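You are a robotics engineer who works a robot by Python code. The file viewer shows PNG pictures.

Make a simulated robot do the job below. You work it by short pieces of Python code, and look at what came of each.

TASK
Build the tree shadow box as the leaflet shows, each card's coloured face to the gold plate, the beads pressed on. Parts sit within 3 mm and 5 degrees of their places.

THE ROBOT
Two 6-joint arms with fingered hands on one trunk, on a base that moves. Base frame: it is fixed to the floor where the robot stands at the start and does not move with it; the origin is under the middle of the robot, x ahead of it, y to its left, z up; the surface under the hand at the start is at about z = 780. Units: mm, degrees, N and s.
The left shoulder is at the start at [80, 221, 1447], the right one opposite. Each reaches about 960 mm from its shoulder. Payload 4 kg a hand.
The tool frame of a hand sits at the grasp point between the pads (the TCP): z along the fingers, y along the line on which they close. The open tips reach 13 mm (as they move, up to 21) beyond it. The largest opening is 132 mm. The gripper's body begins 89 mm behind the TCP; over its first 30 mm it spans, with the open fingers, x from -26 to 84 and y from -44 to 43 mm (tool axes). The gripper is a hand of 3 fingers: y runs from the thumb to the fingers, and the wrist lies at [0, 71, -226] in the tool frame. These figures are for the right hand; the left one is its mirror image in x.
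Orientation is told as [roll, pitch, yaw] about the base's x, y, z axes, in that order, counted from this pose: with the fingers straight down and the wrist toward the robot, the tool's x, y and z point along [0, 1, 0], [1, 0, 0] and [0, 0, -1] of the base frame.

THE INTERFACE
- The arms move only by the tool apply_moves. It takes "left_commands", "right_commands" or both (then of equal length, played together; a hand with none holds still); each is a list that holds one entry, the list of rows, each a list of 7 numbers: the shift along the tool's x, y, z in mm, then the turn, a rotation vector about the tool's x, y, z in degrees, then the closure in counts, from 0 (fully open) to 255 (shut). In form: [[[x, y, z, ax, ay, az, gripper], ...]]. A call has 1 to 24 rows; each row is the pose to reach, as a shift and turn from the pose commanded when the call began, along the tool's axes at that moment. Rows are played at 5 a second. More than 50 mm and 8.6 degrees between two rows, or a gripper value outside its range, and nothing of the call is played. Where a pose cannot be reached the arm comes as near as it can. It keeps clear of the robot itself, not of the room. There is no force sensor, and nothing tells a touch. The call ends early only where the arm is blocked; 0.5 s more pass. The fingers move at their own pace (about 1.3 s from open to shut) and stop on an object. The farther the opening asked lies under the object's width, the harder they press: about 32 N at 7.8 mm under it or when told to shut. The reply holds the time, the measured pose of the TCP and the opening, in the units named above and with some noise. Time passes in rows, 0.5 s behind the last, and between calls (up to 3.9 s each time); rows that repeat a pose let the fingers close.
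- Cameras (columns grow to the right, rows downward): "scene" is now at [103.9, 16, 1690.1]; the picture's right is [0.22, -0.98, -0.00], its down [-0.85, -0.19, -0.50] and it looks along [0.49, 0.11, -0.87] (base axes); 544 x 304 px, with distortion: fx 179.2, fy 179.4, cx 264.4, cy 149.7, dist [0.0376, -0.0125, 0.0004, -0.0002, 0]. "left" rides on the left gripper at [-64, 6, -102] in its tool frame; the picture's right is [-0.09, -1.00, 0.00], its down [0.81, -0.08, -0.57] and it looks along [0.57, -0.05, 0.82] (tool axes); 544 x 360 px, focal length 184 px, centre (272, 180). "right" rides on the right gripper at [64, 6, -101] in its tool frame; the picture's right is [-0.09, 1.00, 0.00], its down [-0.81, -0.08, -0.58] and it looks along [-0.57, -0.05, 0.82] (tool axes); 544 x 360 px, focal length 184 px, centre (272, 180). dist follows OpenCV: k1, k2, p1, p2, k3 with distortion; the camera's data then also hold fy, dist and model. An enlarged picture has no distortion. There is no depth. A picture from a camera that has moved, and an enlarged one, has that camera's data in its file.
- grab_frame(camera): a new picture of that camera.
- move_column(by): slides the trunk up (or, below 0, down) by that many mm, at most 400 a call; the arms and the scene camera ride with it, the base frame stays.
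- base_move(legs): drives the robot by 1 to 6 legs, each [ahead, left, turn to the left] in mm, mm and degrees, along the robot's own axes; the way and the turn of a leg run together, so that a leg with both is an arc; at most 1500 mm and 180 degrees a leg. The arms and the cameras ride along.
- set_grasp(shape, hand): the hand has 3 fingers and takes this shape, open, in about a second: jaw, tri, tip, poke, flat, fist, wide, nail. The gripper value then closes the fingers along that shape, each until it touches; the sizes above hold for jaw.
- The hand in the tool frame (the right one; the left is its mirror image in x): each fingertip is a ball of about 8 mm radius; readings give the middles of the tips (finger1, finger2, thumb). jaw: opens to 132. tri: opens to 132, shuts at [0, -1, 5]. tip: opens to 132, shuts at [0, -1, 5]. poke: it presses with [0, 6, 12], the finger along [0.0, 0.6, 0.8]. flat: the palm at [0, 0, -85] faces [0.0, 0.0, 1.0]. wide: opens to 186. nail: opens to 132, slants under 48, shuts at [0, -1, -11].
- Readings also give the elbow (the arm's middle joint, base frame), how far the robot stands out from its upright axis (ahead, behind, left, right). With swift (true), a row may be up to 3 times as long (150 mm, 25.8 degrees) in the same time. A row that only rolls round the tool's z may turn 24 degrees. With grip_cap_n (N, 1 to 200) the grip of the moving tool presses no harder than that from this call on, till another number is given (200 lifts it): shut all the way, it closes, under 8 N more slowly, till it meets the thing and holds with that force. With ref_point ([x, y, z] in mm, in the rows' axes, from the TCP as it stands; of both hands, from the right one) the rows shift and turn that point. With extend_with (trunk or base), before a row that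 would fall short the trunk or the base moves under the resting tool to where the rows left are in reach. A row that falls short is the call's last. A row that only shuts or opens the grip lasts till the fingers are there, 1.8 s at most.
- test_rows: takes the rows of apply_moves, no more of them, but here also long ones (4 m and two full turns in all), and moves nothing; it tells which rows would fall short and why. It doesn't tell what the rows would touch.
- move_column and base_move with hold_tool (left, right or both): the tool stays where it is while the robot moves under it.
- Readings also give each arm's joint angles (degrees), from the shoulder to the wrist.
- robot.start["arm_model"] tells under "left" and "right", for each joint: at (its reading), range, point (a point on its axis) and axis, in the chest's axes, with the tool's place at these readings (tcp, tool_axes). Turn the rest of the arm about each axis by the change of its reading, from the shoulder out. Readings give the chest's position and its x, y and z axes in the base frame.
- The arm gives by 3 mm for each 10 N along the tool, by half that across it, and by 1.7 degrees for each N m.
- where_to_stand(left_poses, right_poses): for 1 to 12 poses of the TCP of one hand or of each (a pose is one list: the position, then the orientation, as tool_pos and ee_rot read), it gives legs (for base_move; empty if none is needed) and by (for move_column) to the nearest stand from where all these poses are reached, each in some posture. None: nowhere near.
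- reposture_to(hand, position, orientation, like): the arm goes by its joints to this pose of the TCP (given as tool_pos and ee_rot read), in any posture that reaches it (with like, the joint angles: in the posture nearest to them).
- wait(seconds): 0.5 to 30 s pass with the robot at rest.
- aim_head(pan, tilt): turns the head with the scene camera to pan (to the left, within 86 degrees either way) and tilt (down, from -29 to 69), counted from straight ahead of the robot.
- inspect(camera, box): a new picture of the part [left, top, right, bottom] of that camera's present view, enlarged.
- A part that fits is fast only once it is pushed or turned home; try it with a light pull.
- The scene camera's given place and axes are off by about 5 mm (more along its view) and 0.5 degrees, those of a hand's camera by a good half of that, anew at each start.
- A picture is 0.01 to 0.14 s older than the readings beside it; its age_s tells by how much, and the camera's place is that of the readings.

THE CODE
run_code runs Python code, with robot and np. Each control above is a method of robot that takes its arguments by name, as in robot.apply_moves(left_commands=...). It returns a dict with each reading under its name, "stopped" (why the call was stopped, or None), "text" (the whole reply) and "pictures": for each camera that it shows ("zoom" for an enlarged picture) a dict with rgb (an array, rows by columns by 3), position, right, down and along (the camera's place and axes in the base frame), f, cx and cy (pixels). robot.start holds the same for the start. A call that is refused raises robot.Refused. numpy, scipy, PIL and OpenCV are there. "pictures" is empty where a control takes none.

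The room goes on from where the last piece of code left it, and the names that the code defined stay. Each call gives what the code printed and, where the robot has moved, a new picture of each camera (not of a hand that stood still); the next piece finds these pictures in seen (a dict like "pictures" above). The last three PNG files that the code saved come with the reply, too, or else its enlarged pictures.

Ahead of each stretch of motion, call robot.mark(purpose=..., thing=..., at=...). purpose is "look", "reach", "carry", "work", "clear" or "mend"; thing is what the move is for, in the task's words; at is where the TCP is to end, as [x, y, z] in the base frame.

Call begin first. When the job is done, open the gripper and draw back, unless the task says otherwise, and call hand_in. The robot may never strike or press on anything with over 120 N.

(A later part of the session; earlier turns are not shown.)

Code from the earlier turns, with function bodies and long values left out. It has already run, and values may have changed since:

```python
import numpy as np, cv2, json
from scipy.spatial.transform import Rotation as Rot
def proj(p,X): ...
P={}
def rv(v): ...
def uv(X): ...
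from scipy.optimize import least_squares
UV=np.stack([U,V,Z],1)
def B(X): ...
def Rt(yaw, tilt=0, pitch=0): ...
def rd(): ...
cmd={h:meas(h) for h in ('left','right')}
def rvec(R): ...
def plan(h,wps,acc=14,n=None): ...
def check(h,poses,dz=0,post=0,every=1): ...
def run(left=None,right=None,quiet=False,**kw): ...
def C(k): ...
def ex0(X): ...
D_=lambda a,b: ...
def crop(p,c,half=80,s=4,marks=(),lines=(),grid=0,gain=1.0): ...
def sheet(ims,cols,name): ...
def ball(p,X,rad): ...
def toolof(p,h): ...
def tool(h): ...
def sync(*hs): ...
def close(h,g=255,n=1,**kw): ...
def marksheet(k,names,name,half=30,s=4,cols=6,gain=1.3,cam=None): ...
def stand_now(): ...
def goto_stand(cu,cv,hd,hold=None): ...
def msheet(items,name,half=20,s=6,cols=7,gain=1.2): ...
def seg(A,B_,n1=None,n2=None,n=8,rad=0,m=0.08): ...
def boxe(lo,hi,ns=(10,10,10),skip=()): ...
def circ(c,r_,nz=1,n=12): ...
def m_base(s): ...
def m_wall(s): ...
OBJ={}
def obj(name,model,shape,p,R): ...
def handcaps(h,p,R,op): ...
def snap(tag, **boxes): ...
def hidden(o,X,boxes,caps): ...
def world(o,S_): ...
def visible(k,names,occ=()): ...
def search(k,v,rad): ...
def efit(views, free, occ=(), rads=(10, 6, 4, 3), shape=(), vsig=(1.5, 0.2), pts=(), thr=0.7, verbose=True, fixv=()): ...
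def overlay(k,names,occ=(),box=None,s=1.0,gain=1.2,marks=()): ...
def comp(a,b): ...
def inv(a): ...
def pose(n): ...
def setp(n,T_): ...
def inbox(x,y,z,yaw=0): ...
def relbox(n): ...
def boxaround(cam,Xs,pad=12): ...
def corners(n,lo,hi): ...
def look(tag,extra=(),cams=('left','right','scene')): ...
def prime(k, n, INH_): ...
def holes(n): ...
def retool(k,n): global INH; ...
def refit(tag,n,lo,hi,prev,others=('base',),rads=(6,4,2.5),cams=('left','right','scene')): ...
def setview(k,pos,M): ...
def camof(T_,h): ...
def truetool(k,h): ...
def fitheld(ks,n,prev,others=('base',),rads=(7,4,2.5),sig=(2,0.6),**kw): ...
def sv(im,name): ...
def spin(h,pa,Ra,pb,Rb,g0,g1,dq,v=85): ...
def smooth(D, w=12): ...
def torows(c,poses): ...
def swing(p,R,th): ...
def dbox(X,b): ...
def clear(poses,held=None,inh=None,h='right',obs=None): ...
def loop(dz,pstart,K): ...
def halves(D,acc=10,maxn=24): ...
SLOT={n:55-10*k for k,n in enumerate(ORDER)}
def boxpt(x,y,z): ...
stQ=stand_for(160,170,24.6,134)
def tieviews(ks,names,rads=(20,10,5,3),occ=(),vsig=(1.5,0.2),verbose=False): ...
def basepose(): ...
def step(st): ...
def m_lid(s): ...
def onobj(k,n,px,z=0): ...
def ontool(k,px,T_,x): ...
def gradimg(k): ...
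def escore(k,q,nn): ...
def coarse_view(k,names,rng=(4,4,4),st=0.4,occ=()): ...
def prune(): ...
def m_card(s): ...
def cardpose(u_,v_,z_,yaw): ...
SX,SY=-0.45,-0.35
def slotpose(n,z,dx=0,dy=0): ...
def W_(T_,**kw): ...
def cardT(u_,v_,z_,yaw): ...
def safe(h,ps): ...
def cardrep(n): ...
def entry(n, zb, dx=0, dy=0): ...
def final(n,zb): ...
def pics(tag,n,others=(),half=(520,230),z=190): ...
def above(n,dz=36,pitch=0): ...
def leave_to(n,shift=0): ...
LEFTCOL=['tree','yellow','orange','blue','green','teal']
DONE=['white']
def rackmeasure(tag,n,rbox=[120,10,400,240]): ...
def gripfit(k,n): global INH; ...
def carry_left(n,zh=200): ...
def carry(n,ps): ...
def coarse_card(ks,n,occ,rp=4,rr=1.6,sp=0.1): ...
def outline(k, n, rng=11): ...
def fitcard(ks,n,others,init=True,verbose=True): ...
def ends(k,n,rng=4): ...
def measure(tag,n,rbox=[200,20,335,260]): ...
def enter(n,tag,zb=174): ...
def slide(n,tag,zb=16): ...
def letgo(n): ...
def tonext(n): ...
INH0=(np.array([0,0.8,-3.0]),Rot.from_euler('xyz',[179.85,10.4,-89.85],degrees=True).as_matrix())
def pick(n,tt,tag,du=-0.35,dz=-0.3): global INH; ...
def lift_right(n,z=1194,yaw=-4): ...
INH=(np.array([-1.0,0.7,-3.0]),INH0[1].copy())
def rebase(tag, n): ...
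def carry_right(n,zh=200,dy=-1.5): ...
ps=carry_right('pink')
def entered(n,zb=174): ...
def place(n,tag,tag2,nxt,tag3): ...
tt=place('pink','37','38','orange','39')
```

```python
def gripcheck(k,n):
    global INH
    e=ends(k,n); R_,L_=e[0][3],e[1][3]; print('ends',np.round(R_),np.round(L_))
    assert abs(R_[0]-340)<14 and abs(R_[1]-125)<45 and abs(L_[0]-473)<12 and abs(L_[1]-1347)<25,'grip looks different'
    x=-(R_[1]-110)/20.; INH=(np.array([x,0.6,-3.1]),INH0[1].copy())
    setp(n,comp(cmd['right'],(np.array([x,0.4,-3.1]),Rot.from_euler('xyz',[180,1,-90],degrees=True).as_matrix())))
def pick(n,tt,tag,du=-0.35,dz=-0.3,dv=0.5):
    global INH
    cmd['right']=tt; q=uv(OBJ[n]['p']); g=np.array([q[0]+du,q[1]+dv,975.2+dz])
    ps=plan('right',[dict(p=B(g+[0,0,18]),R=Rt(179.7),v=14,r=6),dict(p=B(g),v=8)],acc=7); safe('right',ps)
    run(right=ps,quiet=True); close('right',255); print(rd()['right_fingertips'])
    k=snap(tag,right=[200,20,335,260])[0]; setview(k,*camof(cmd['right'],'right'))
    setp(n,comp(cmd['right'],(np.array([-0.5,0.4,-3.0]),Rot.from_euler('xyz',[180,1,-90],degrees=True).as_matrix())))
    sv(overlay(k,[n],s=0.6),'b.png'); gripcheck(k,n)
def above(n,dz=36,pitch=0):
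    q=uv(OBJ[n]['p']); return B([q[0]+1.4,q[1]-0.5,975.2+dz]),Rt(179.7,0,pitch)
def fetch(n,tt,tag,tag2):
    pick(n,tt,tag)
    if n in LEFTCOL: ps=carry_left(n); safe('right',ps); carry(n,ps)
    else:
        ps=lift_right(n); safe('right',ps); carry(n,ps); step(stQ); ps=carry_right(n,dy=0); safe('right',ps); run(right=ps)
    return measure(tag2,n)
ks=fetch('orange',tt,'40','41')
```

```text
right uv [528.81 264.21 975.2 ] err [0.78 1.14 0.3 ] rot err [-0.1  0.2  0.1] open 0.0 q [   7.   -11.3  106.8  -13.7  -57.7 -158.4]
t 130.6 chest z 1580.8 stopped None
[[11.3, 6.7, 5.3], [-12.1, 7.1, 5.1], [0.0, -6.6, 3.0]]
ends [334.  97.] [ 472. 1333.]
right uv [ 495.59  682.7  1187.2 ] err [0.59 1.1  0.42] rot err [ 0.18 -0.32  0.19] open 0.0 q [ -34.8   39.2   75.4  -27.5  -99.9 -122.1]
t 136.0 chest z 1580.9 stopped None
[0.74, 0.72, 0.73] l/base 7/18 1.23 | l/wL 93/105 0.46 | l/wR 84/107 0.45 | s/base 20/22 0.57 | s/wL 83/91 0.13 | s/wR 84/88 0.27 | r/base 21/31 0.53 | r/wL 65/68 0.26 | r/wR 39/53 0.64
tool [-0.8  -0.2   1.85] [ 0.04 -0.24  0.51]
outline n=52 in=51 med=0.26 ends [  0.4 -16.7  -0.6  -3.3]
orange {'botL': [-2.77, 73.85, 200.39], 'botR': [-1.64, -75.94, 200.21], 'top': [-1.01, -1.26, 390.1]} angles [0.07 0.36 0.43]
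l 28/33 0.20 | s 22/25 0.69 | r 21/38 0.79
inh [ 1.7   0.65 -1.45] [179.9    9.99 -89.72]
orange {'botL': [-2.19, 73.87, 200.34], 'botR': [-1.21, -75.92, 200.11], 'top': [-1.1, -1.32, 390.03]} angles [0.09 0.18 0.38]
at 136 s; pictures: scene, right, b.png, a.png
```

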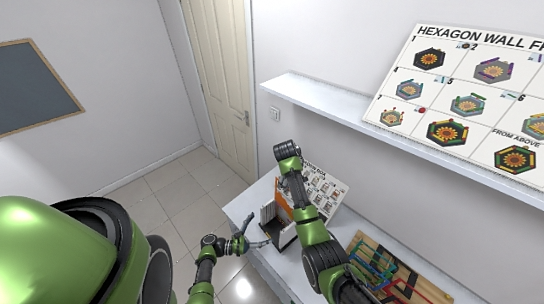

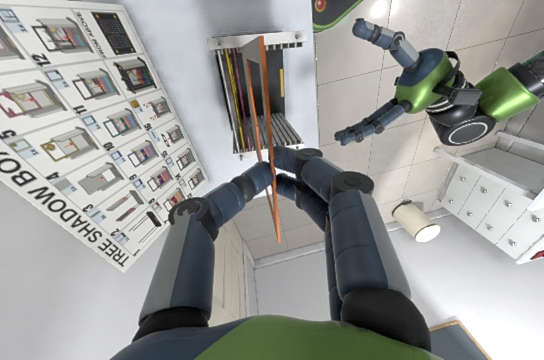

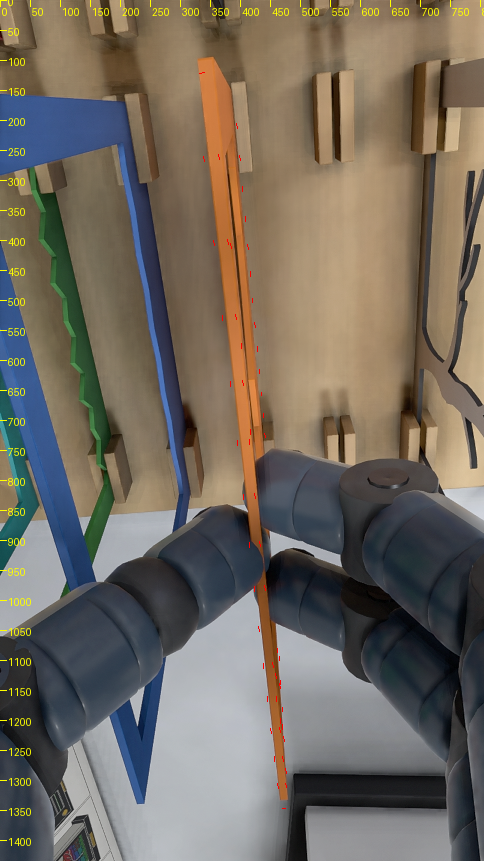

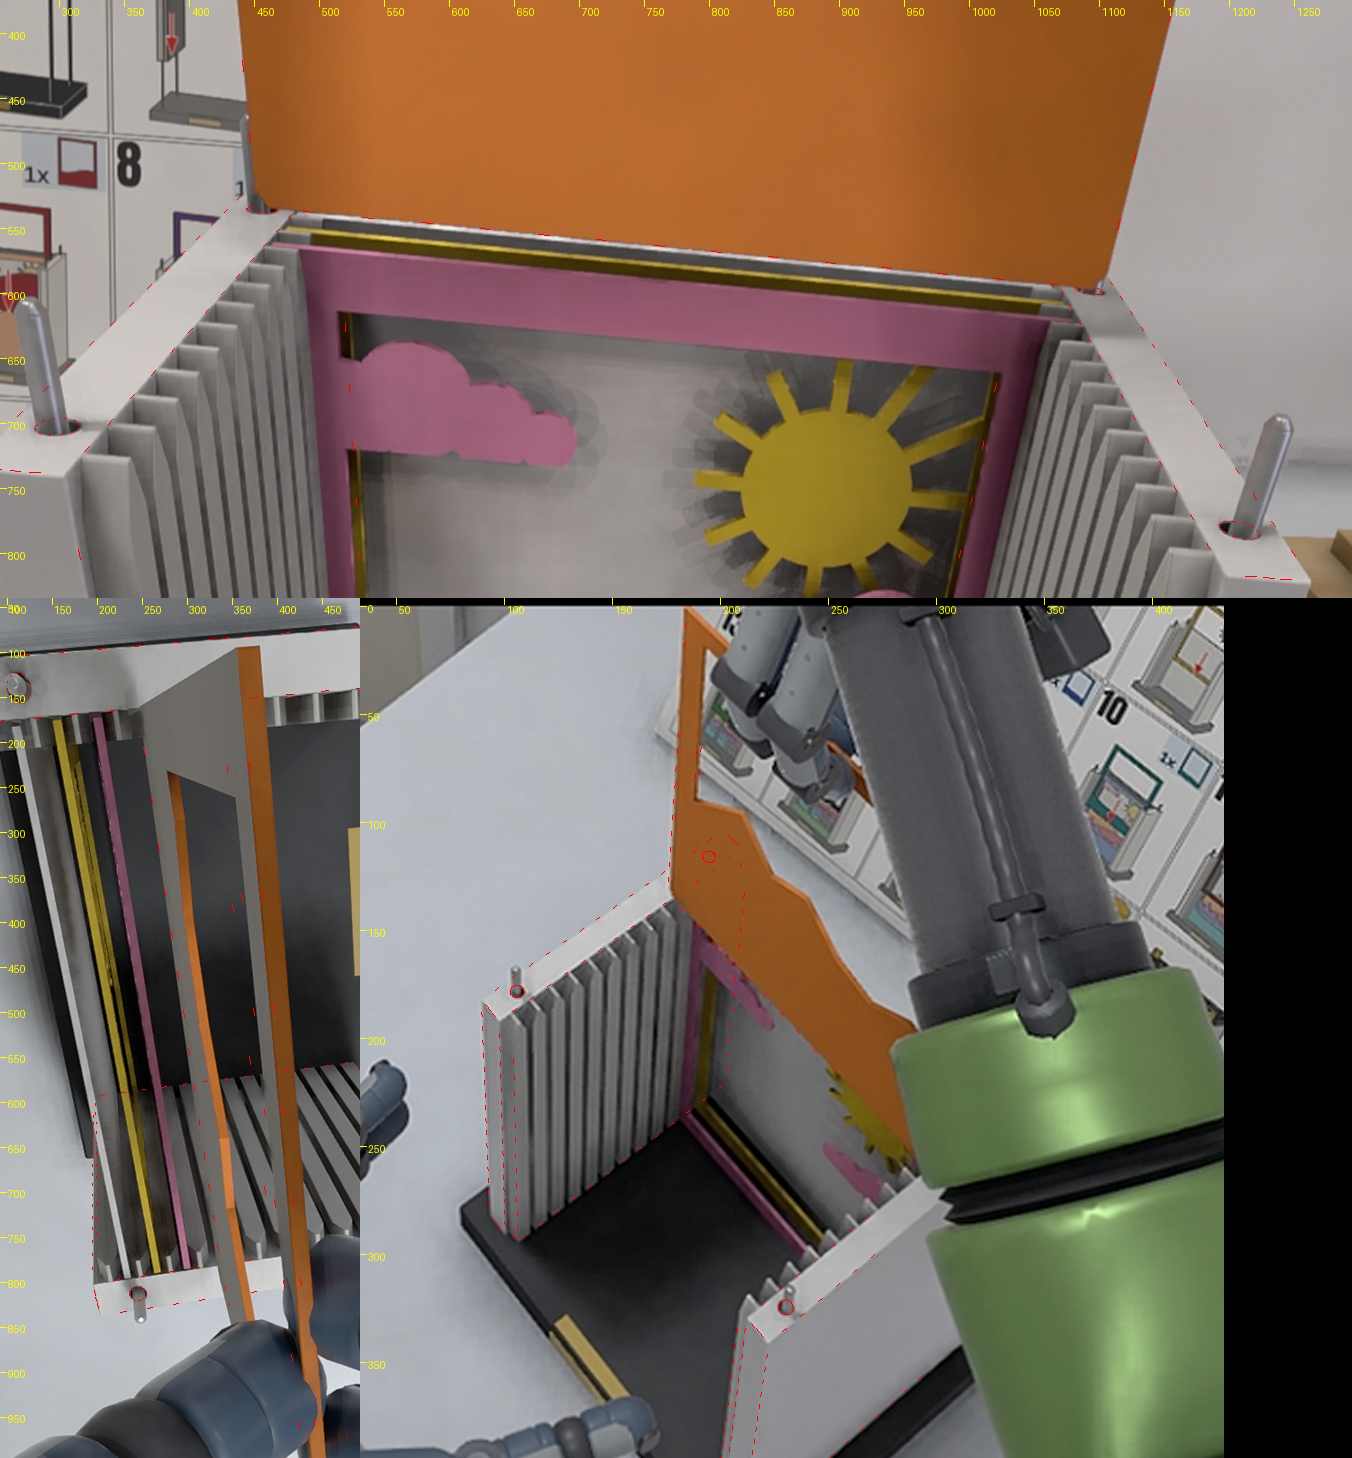

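```python
for kk in ['l36','l37','l38','l41']:
    t=truetool(kk,'left'); c=P[kk]['cmd']['left']; print(kk,uv(t[0]),UV.T@(t[0]-c[0]),UV.T@rvec(t[1]@c[1].T))
print(relbox('wL'),relbox('wR'))
W0={n:pose(n) for n in ('wL','wR')}; W0={n:(a.copy(),b.copy()) for n,(a,b) in W0.items()}
OBJ['orange']['shape']['bot']=100
efit({k:['base','wL','wR'] for k in ks},{'wL':([.7,.7,.1],[.3,.3,.4]),'wR':([.7,.7,.1],[.3,.3,.4])},occ=['orange']+DONE,rads=(5,3))
print(relbox('wL'),relbox('wR'))
sv(overlay('l41',['base','wL','wR'],occ=['orange']+DONE,s=1.1),'a.png')
```

```text
l36 [ 339.4   691.08 1011.07] [1.41 1.32 1.07] [ 0.14 -0.11 -0.03]
l37 [ 339.22  693.09 1010.54] [1.24 3.33 0.54] [ 0.03 -0.12 -0.04]
l38 [ 339.23  693.12 1010.5 ] [1.25 3.36 0.5 ] [ 0.03 -0.13 -0.02]
l41 [ 337.78  692.64 1011.  ] [-0.2   2.88  1.  ] [ 0.08 -0.04  0.09]
(array([ -0.31,  81.26, 190.79]), array([  0.05,  -0.01, 179.93])) (array([ -0.57, -81.91, 190.9 ]), array([-0.04,  0.  , -0.12]))
l41/base n=18 in=10 med=0.79 | l41/wL n=105 in=99 med=0.41 | l41/wR n=108 in=98 med=0.23 | s41/base n=22 in=21 med=0.64 | s41/wL n=92 in=83 med=0.15 | s41/wR n=89 in=82 med=0.27 | r41/base n=31 in=23 med=0.46 | r41/wL n=68 in=65 med=0.28 | r41/wR n=54 in=46 med=0.36
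l41 [-0.44 -0.74 -1.68  0.11 -0.07 -0.15]
s41 [ 0.95  0.36  0.6   0.03 -0.06 -0.1 ]
r41 [ 0.22 -1.1  -1.9   0.04  0.12 -0.14]
wL [479.77 764.9  990.9 ] [  0.11  -0.05 173.26] sd [0.21 0.15 0.09 0.05 0.07 0.08]
wR [460.27 602.94 991.02] [-0.01  0.06 -7.17] sd [0.21 0.13 0.09 0.04 0.08 0.07]
(array([ -0.28,  81.27, 190.76]), array([  0.11,  -0.05, 179.97])) (array([ -0.72, -81.86, 190.88]), array([-0.01,  0.06, -0.46]))
at 136 s; pictures: a.png
```

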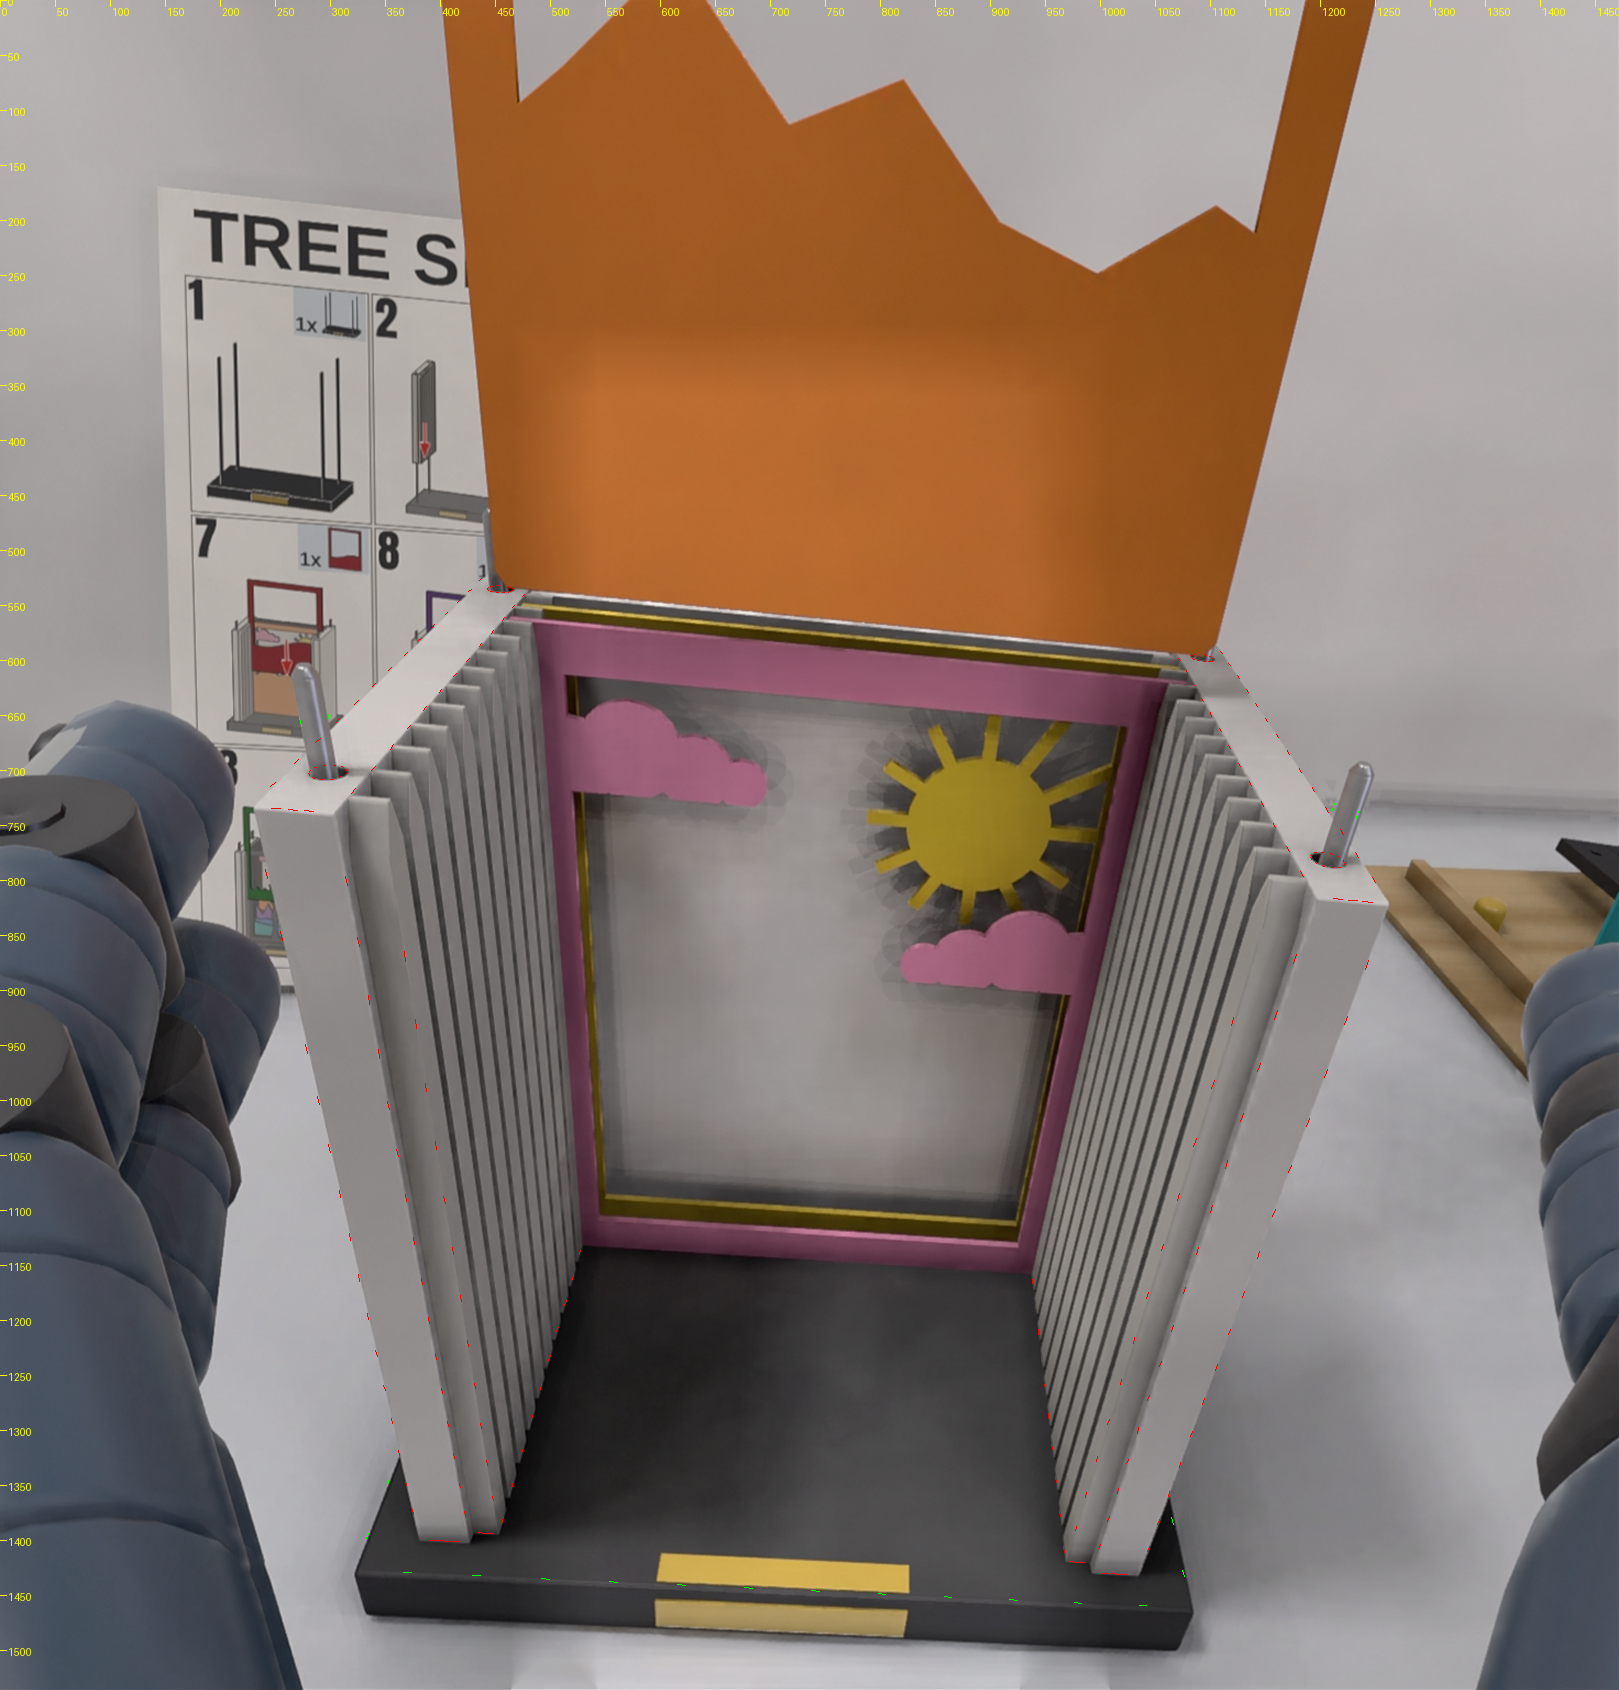

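```python
def shift(k0,k1,c,half=40,m=20):
    a,b=P[k0],P[k1]; d=np.array([b['cx']-a['cx'],b['cy']-a['cy']]); c=np.array(c,float)
    g=lambda p:cv2.cvtColor(p['rgb'],cv2.COLOR_RGB2GRAY).astype(np.float32)
    t=cv2.getRectSubPix(g(b),(2*half,2*half),tuple(c)); s=cv2.getRectSubPix(g(a),(2*(half+m),2*(half+m)),tuple(c-d))
    r=cv2.matchTemplate(s,t,cv2.TM_CCOEFF_NORMED); y,x=np.unravel_index(np.argmax(r),r.shape)
    f=lambda u,v,w:0.5*(u-w)/(u-2*v+w)
    return np.round([-(x+f(*r[y,x-1:x+2])-m),-(y+f(*r[y-1:y+2,x])-m)],1),round(float(r.max()),2)
for nm,c in dict(leaf=(260,330),leaf2=(250,470),gold=(640,1450),goldR=(800,1460),cornerL=(350,1440),cornerR=(1060,1470),rodL=(285,650),rodR=(1235,730),bead=(1350,830),finger=(150,700)).items():
    try: print(nm,shift('l37','l41',c),shift('l38','l41',c))
    except Exception as e: print(nm,'x')
```

```text
leaf (array([-2. , -2.3]), 0.99) (array([-2.1, -2.1]), 0.99)
leaf2 (array([-2.2, -1.7]), 1.0) (array([-2.5, -1.5]), 0.99)
gold (array([-3.8,  2. ]), 1.0) (array([-4.4,  2. ]), 1.0)
goldR (array([0. , 2.2]), 0.99) (array([-0. ,  2.2]), 1.0)
cornerL (array([-1.8,  2. ]), 1.0) (array([-1.9,  2.1]), 1.0)
cornerR (array([1. , 1.4]), 0.99) (array([0.9, 1.3]), 0.99)
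rodL (array([-2., -1.]), 0.99) (array([-2.1, -0.8]), 0.99)
rodR (array([ 1.6, -1.1]), 0.97) (array([ 1. , -0.2]), 0.98)
bead (array([ 1.6, -0.5]), 0.99) (array([ 1.4, -1.1]), 0.99)
finger (array([-2.3, -0.7]), 0.95) (array([11.1,  9. ]), 0.91)
at 136 s; pictures: none, as the robot has not moved
```

```python
for n_,T_ in W0.items(): setp(n_,T_)
tieviews(ks,['base','wL','wR'],occ=['orange']+DONE,rads=(4,3)); fitcard(ks,'orange',['base','wL','wR']+DONE)
q=uv(OBJ['red']['p']); OBJ['red']['p']=B([608.6,q[1],q[2]]); OBJ['red']['R']=OBJ['red']['R']@rv([0,0.7,0])
q=uv(OBJ['tree']['p']); OBJ['tree']['p']=B([457.0,q[1],q[2]]); OBJ['tree']['R']=OBJ['tree']['R']@rv([0,-0.7,0])
tt=place('orange','41','42','red','43')
```

```text
outline n=52 in=51 med=0.29 ends [  0.4 -15.7  -0.6  -3.3]
orange {'botL': [-2.74, 73.86, 200.36], 'botR': [-1.61, -75.94, 200.2], 'top': [-1.01, -1.23, 390.07]} angles [0.06 0.35 0.43]
l 28/33 0.16 | s 22/25 0.70 | r 21/37 0.65
inh [ 1.7   0.65 -1.42] [179.9    9.99 -89.72]
orange {'botL': [-2.18, 73.88, 200.34], 'botR': [-1.2, -75.92, 200.07], 'top': [-1.12, -1.35, 390.0]} angles [0.1  0.17 0.38]
tool vs cmd [-0.81 -0.22  1.85] [ 0.05 -0.24  0.51] inh [ 1.7   0.65 -1.42]
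right uv [ 497.12  682.78 1160.3 ] err [ 1.13  0.59 -2.13] rot err [ 0.13 -0.18 -0.31] open 0.0 q [ -34.6   38.    73.   -27.2  -96.6 -120.5]
t 137.6 chest z 1580.9 stopped None
[0.74, 0.73, 0.81] l/base 8/18 1.02 | l/wL 83/96 0.44 | l/wR 78/97 0.50 | s/base 19/22 0.53 | s/wL 87/98 0.15 | s/wR 82/87 0.27 | r/base 22/31 0.70 | r/wL 55/60 0.23 | r/wR 29/54 0.94
tool [-0.49 -1.56 -0.75] [ 0.14 -0.03  0.01]
outline n=51 in=45 med=0.34 ends [ 0.5 -1.1 -0.6  1. ]
orange {'botL': [-1.72, 74.02, 173.9], 'botR': [-0.81, -75.78, 173.64], 'top': [0.35, -1.2, 363.56]} angles [0.1  0.49 0.35]
l 29/31 0.35 | s 22/35 0.71 | r 33/54 0.93
inh [ 0.95  0.62 -1.81] [179.75   9.66 -89.64]
orange {'botL': [-1.71, 73.97, 173.75], 'botR': [-0.87, -75.82, 173.53], 'top': [0.35, -1.19, 363.43]} angles [0.08 0.49 0.32]
tool vs cmd [-0.49 -1.56 -0.75] [ 0.14 -0.03  0.01] inh [ 0.95  0.62 -1.81]
right uv [ 496.09  683.55 1004.4 ] err [1.47 1.6  0.36] rot err [ 0.15  0.39 -0.4 ] open 7.5 q [ -38.3   34.5   51.4  -38.7  -74.4 -102.5]
t 141.2 chest z 1580.9 stopped None
stand [  0.5 175.2  24.9] None t 147.2
right uv [ 605.34   94.41 1019.8 ] err [-3.67  2.84  0.6 ] rot err [ 0.    0.1  -0.52] open 6.7 q [  11.5    0.1  102.7  -10.2  -64.1 -164.3]
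t 147.2 chest z 1581.3 stopped None
(array([-3. ,  0.5, -2. ]), 0.69, 0.35)
purple 2/2 0.16 | brown 13/21 0.83 | black 22/44 1.14 | red 51/64 0.42 | lid 73/112 0.45
tool [ 606.58   92.04 1018.47] [-2.44  0.47 -0.73] [ 0.13  0.29 -0.47]
red [608.58  92.21 975.09] moved [-0.02  0.03 -0.05] [-0.06  1.79 -0.29] [(np.int64(66), 76)]
at 147 s; pictures: scene, right, left, b.png, a.png
```

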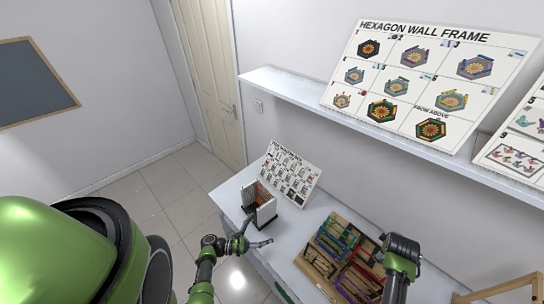

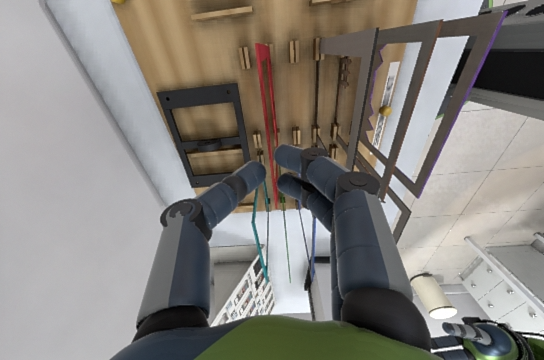

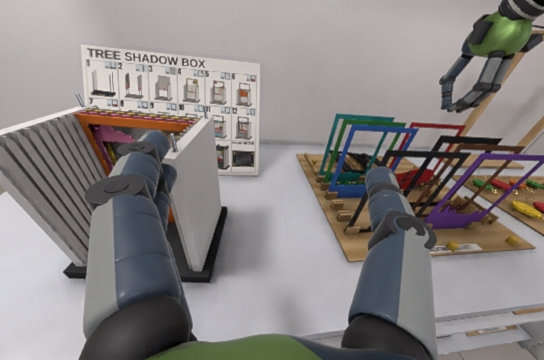

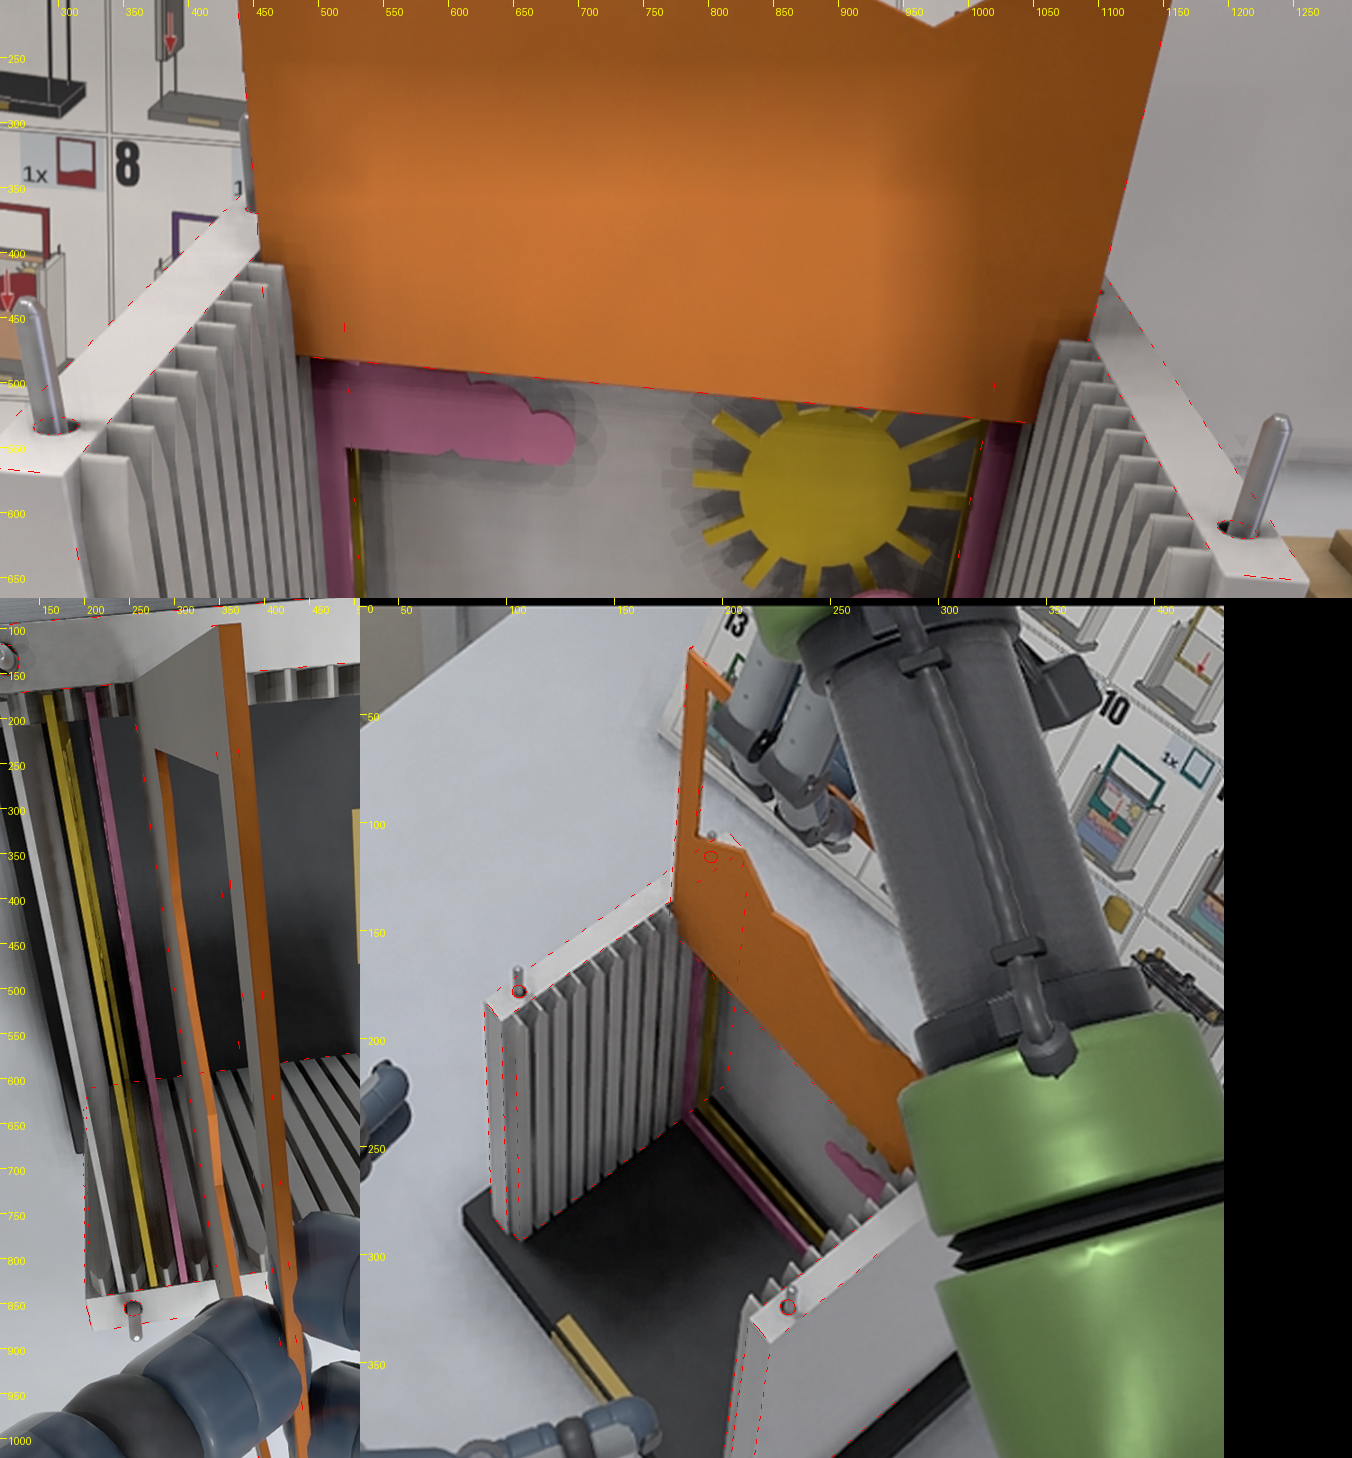

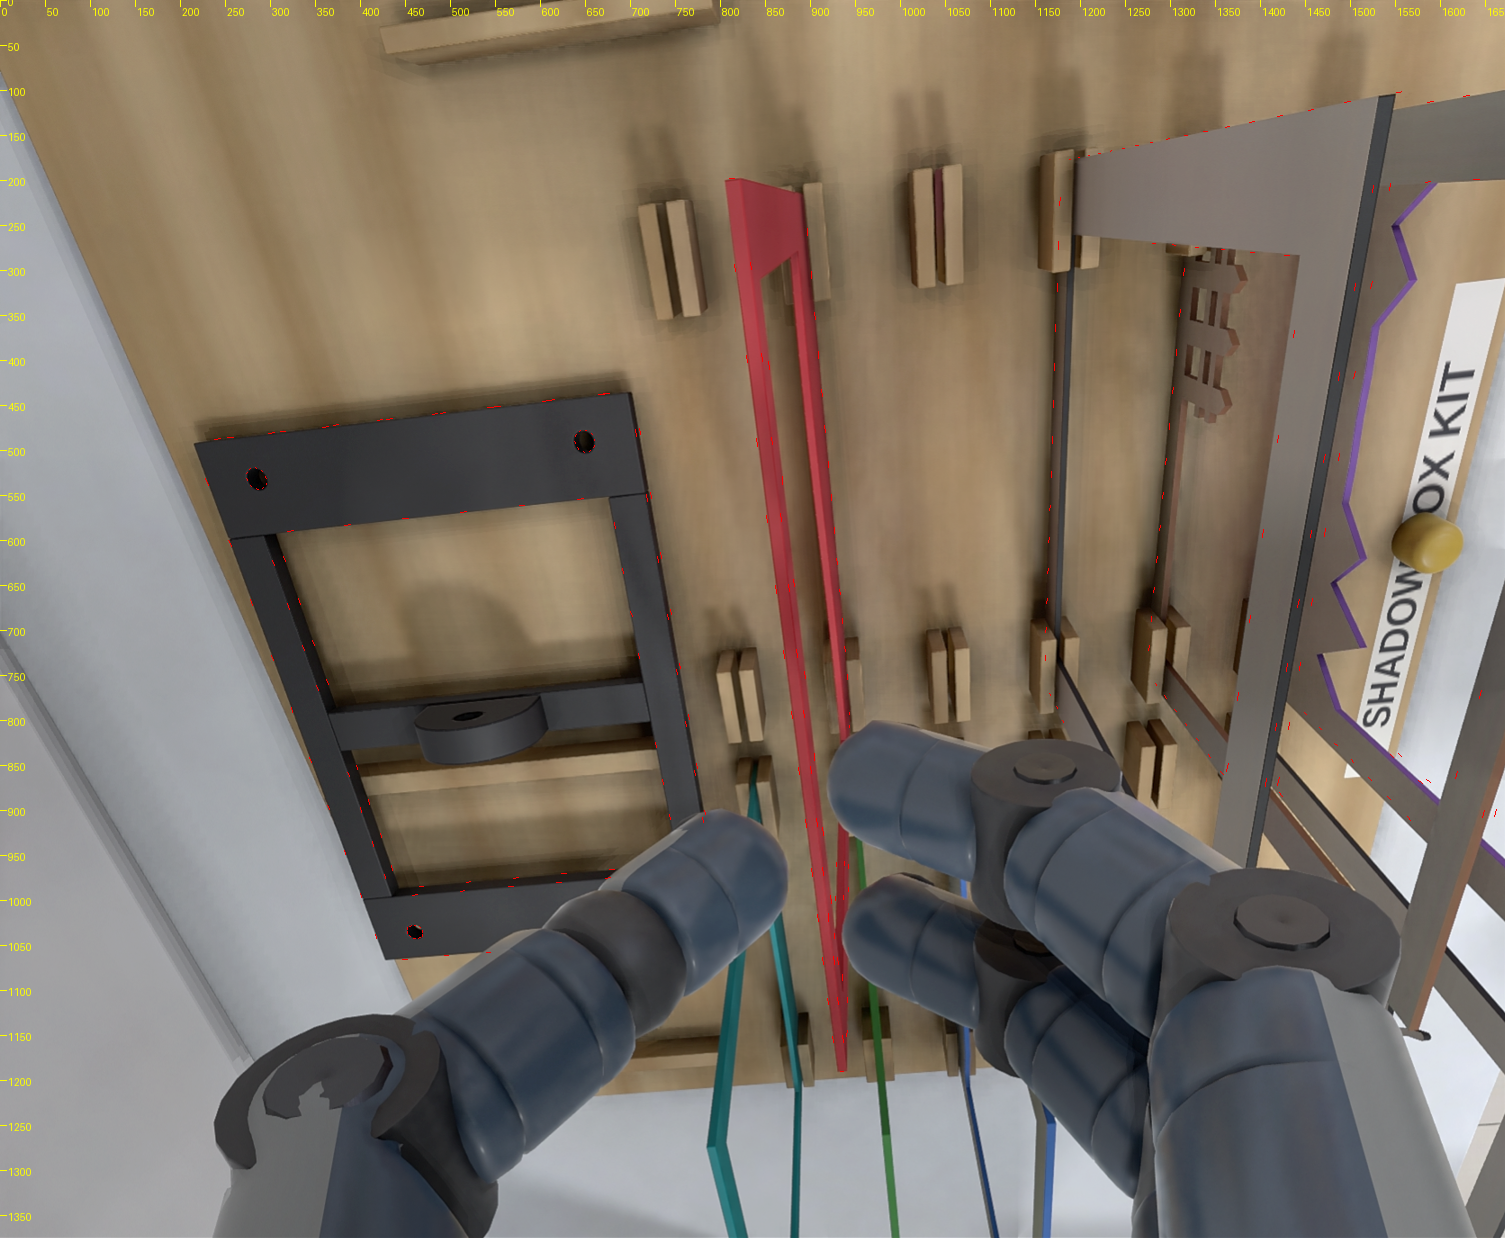

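```python
ks=fetch('red',tt,'44','45')
```

```text
right uv [607.05  96.6  975.5 ] err [-1.18  3.89  0.6 ] rot err [-0.1  0.2 -0.2] open 0.0 q [  11.5    0.2   95.4  -10.6  -57.  -163.4]
t 150.0 chest z 1581.2 stopped None
[[11.3, 6.6, 4.6], [-12.4, 7.4, 4.0], [-0.5, -5.4, 2.8]]
ends [330.  63.] [ 472. 1332.]
Traceback (most recent call last):
  File "code108", line 1, in <module>
    ks=fetch('red',tt,'44','45')
  File "code104", line 18, in fetch
    pick(n,tt,tag)
    ~~~~^^^^^^^^^^
  File "code104", line 14, in pick
    sv(overlay(k,[n],s=0.6),'b.png'); gripcheck(k,n)
                                      ~~~~~~~~~^^^^^
  File "code104", line 4, in gripcheck
    assert abs(R_[0]-340)<14 and abs(R_[1]-125)<45 and abs(L_[0]-473)<12 and abs(L_[1]-1347)<25,'grip looks different'
           ^^^^^^^^^^^^^^^^^^^^^^^^^^^^^^^^^^^^^^^^^^^^^^^^^^^^^^^^^^^^^^^^^^^^^^^^^^^^^^^^^^^^
AssertionError: grip looks different
at 150 s; pictures: scene, right, b.png
```

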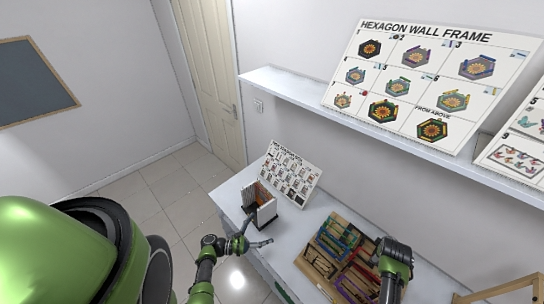

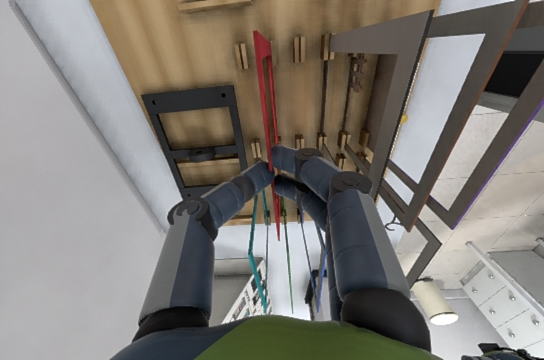

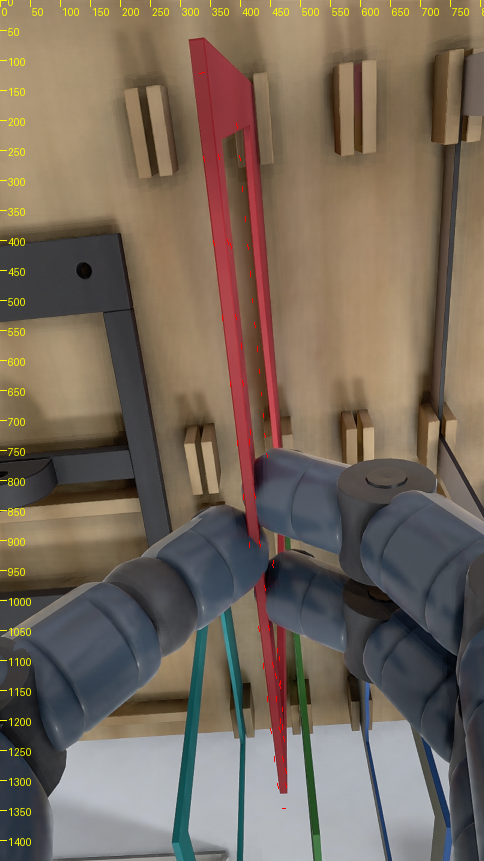

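```python
def ends_to_xz(k,R_,L_,n):
    c=C(k)
    def f(x):
        T_=comp(cmd['right'],(np.array([x[0],x[1],x[2]]),Rot.from_euler('xyz',[180,1,-90+x[3]],degrees=True).as_matrix()))
        return np.r_[proj(c,T_[0]+T_[1]@[0,-74.9,0])[0]-R_,proj(c,T_[0]+T_[1]@[0,74.9,0])[0]-L_]
    return least_squares(f,np.array([0,0.4,-3,0.])).x
print(ends_to_xz('r44',(330,63),(472,1322),'red'))
sv(np.hstack([crop(P['r44'],(460,1300),(60,60),6,grid=10),crop(P['r44'],(420,900),(120,120),3,grid=20)]),'a.png')
```

```text
[ 3.06  0.35 -1.13 -0.06]
at 150 s; pictures: a.png
```

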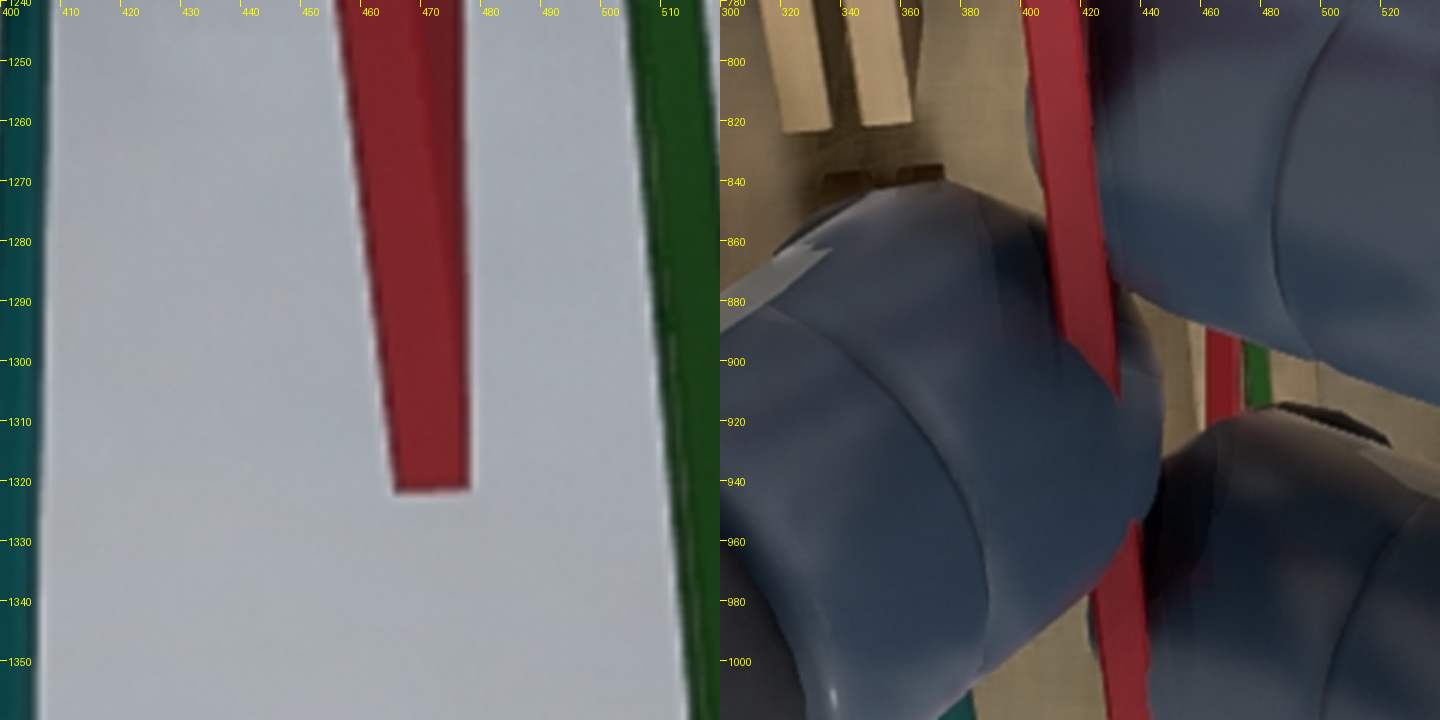

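```python
def gripcheck(k,n,e=None):
    global INH
    if e is None: e=ends(k,n,9); e=(e[0][3],e[1][3])
    x=ends_to_xz(k,*e,n); print('ends',np.round(e[0]),np.round(e[1]),'grip',x)
    assert abs(x[0])<5 and abs(x[1]-0.4)<1.2 and -6<x[2]<-0.5 and abs(x[3])<1.5,'grip looks different'
    INH=(np.array([x[0],0.6,x[2]]),INH0[1].copy())
    setp(n,comp(cmd['right'],(x[:3],Rot.from_euler('xyz',[180,1,-90],degrees=True).as_matrix())))
def bring(n,tag2):
    if n in LEFTCOL: ps=carry_left(n); safe('right',ps); carry(n,ps)
    else:
        ps=lift_right(n); safe('right',ps); carry(n,ps); step(stQ); ps=carry_right(n,dy=0); safe('right',ps); run(right=ps)
    return measure(tag2,n)
def fetch(n,tt,tag,tag2):
    pick(n,tt,tag,dz=-1.0,dv=0); return bring(n,tag2)
gripcheck('r44','red'); ks=bring('red','45')
```

```text
ends [330.  63.] [ 471. 1322.] grip [ 3.07  0.28 -1.18  0.  ]
right uv [ 609.26   95.62 1192.7 ] err [ 0.74  2.93 -0.04] rot err [-0.1  -0.29 -0.17] open 0.0 q [  12.7   16.   115.1   -8.  -102.  -167.6]
t 153.2 chest z 1581.3 stopped None
stand [ -6.1 337.   25. ] None t 155.5
right uv [ 603.64  255.86 1193.5 ] err [2.37 2.43 0.76] rot err [-0.   -0.3  -0.17] open 0.0 q [  12.7   16.   115.2   -8.1 -102.1 -167.5]
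t 155.5 chest z 1581.3 stopped None
right uv [ 489.6   689.93 1187.1 ] err [ 3.92  4.82 -1.58] rot err [-0.22 -0.38  0.26] open 0.0 q [ -35.3   40.4   73.1  -27.6  -99.2 -121.4]
t 159.7 chest z 1581.3 stopped None
[0.76, 0.79, 0.67] l/base 7/17 1.05 | l/wL 74/91 0.45 | l/wR 74/95 0.48 | s/base 20/22 0.26 | s/wL 105/113 0.17 | s/wR 81/84 0.29 | r/base 13/22 0.53 | r/wL 67/78 0.39 | r/wR 29/67 1.11
tool [ 3.37  3.39 -1.46] [-0.15 -0.33  0.52]
outline n=38 in=7 med=7.50 ends [-0.  -0.  -0.1 39.6]
red {'botL': [12.57, 83.52, 200.15], 'botR': [13.14, -66.28, 199.29], 'top': [3.37, 7.49, 389.28]} angles [ 0.33 -2.87  0.2 ]
l 9/12 0.52 | s 8/16 0.96 | r 18/26 0.25
inh [-0.66  0.07 -2.05] [-179.64   12.96  -89.33]
red {'botL': [13.16, 83.41, 199.96], 'botR': [13.24, -66.39, 199.16], 'top': [3.6, 7.5, 389.11]} angles [ 0.31 -2.9   0.01]
at 160 s; pictures: scene, right, left, a.png
```

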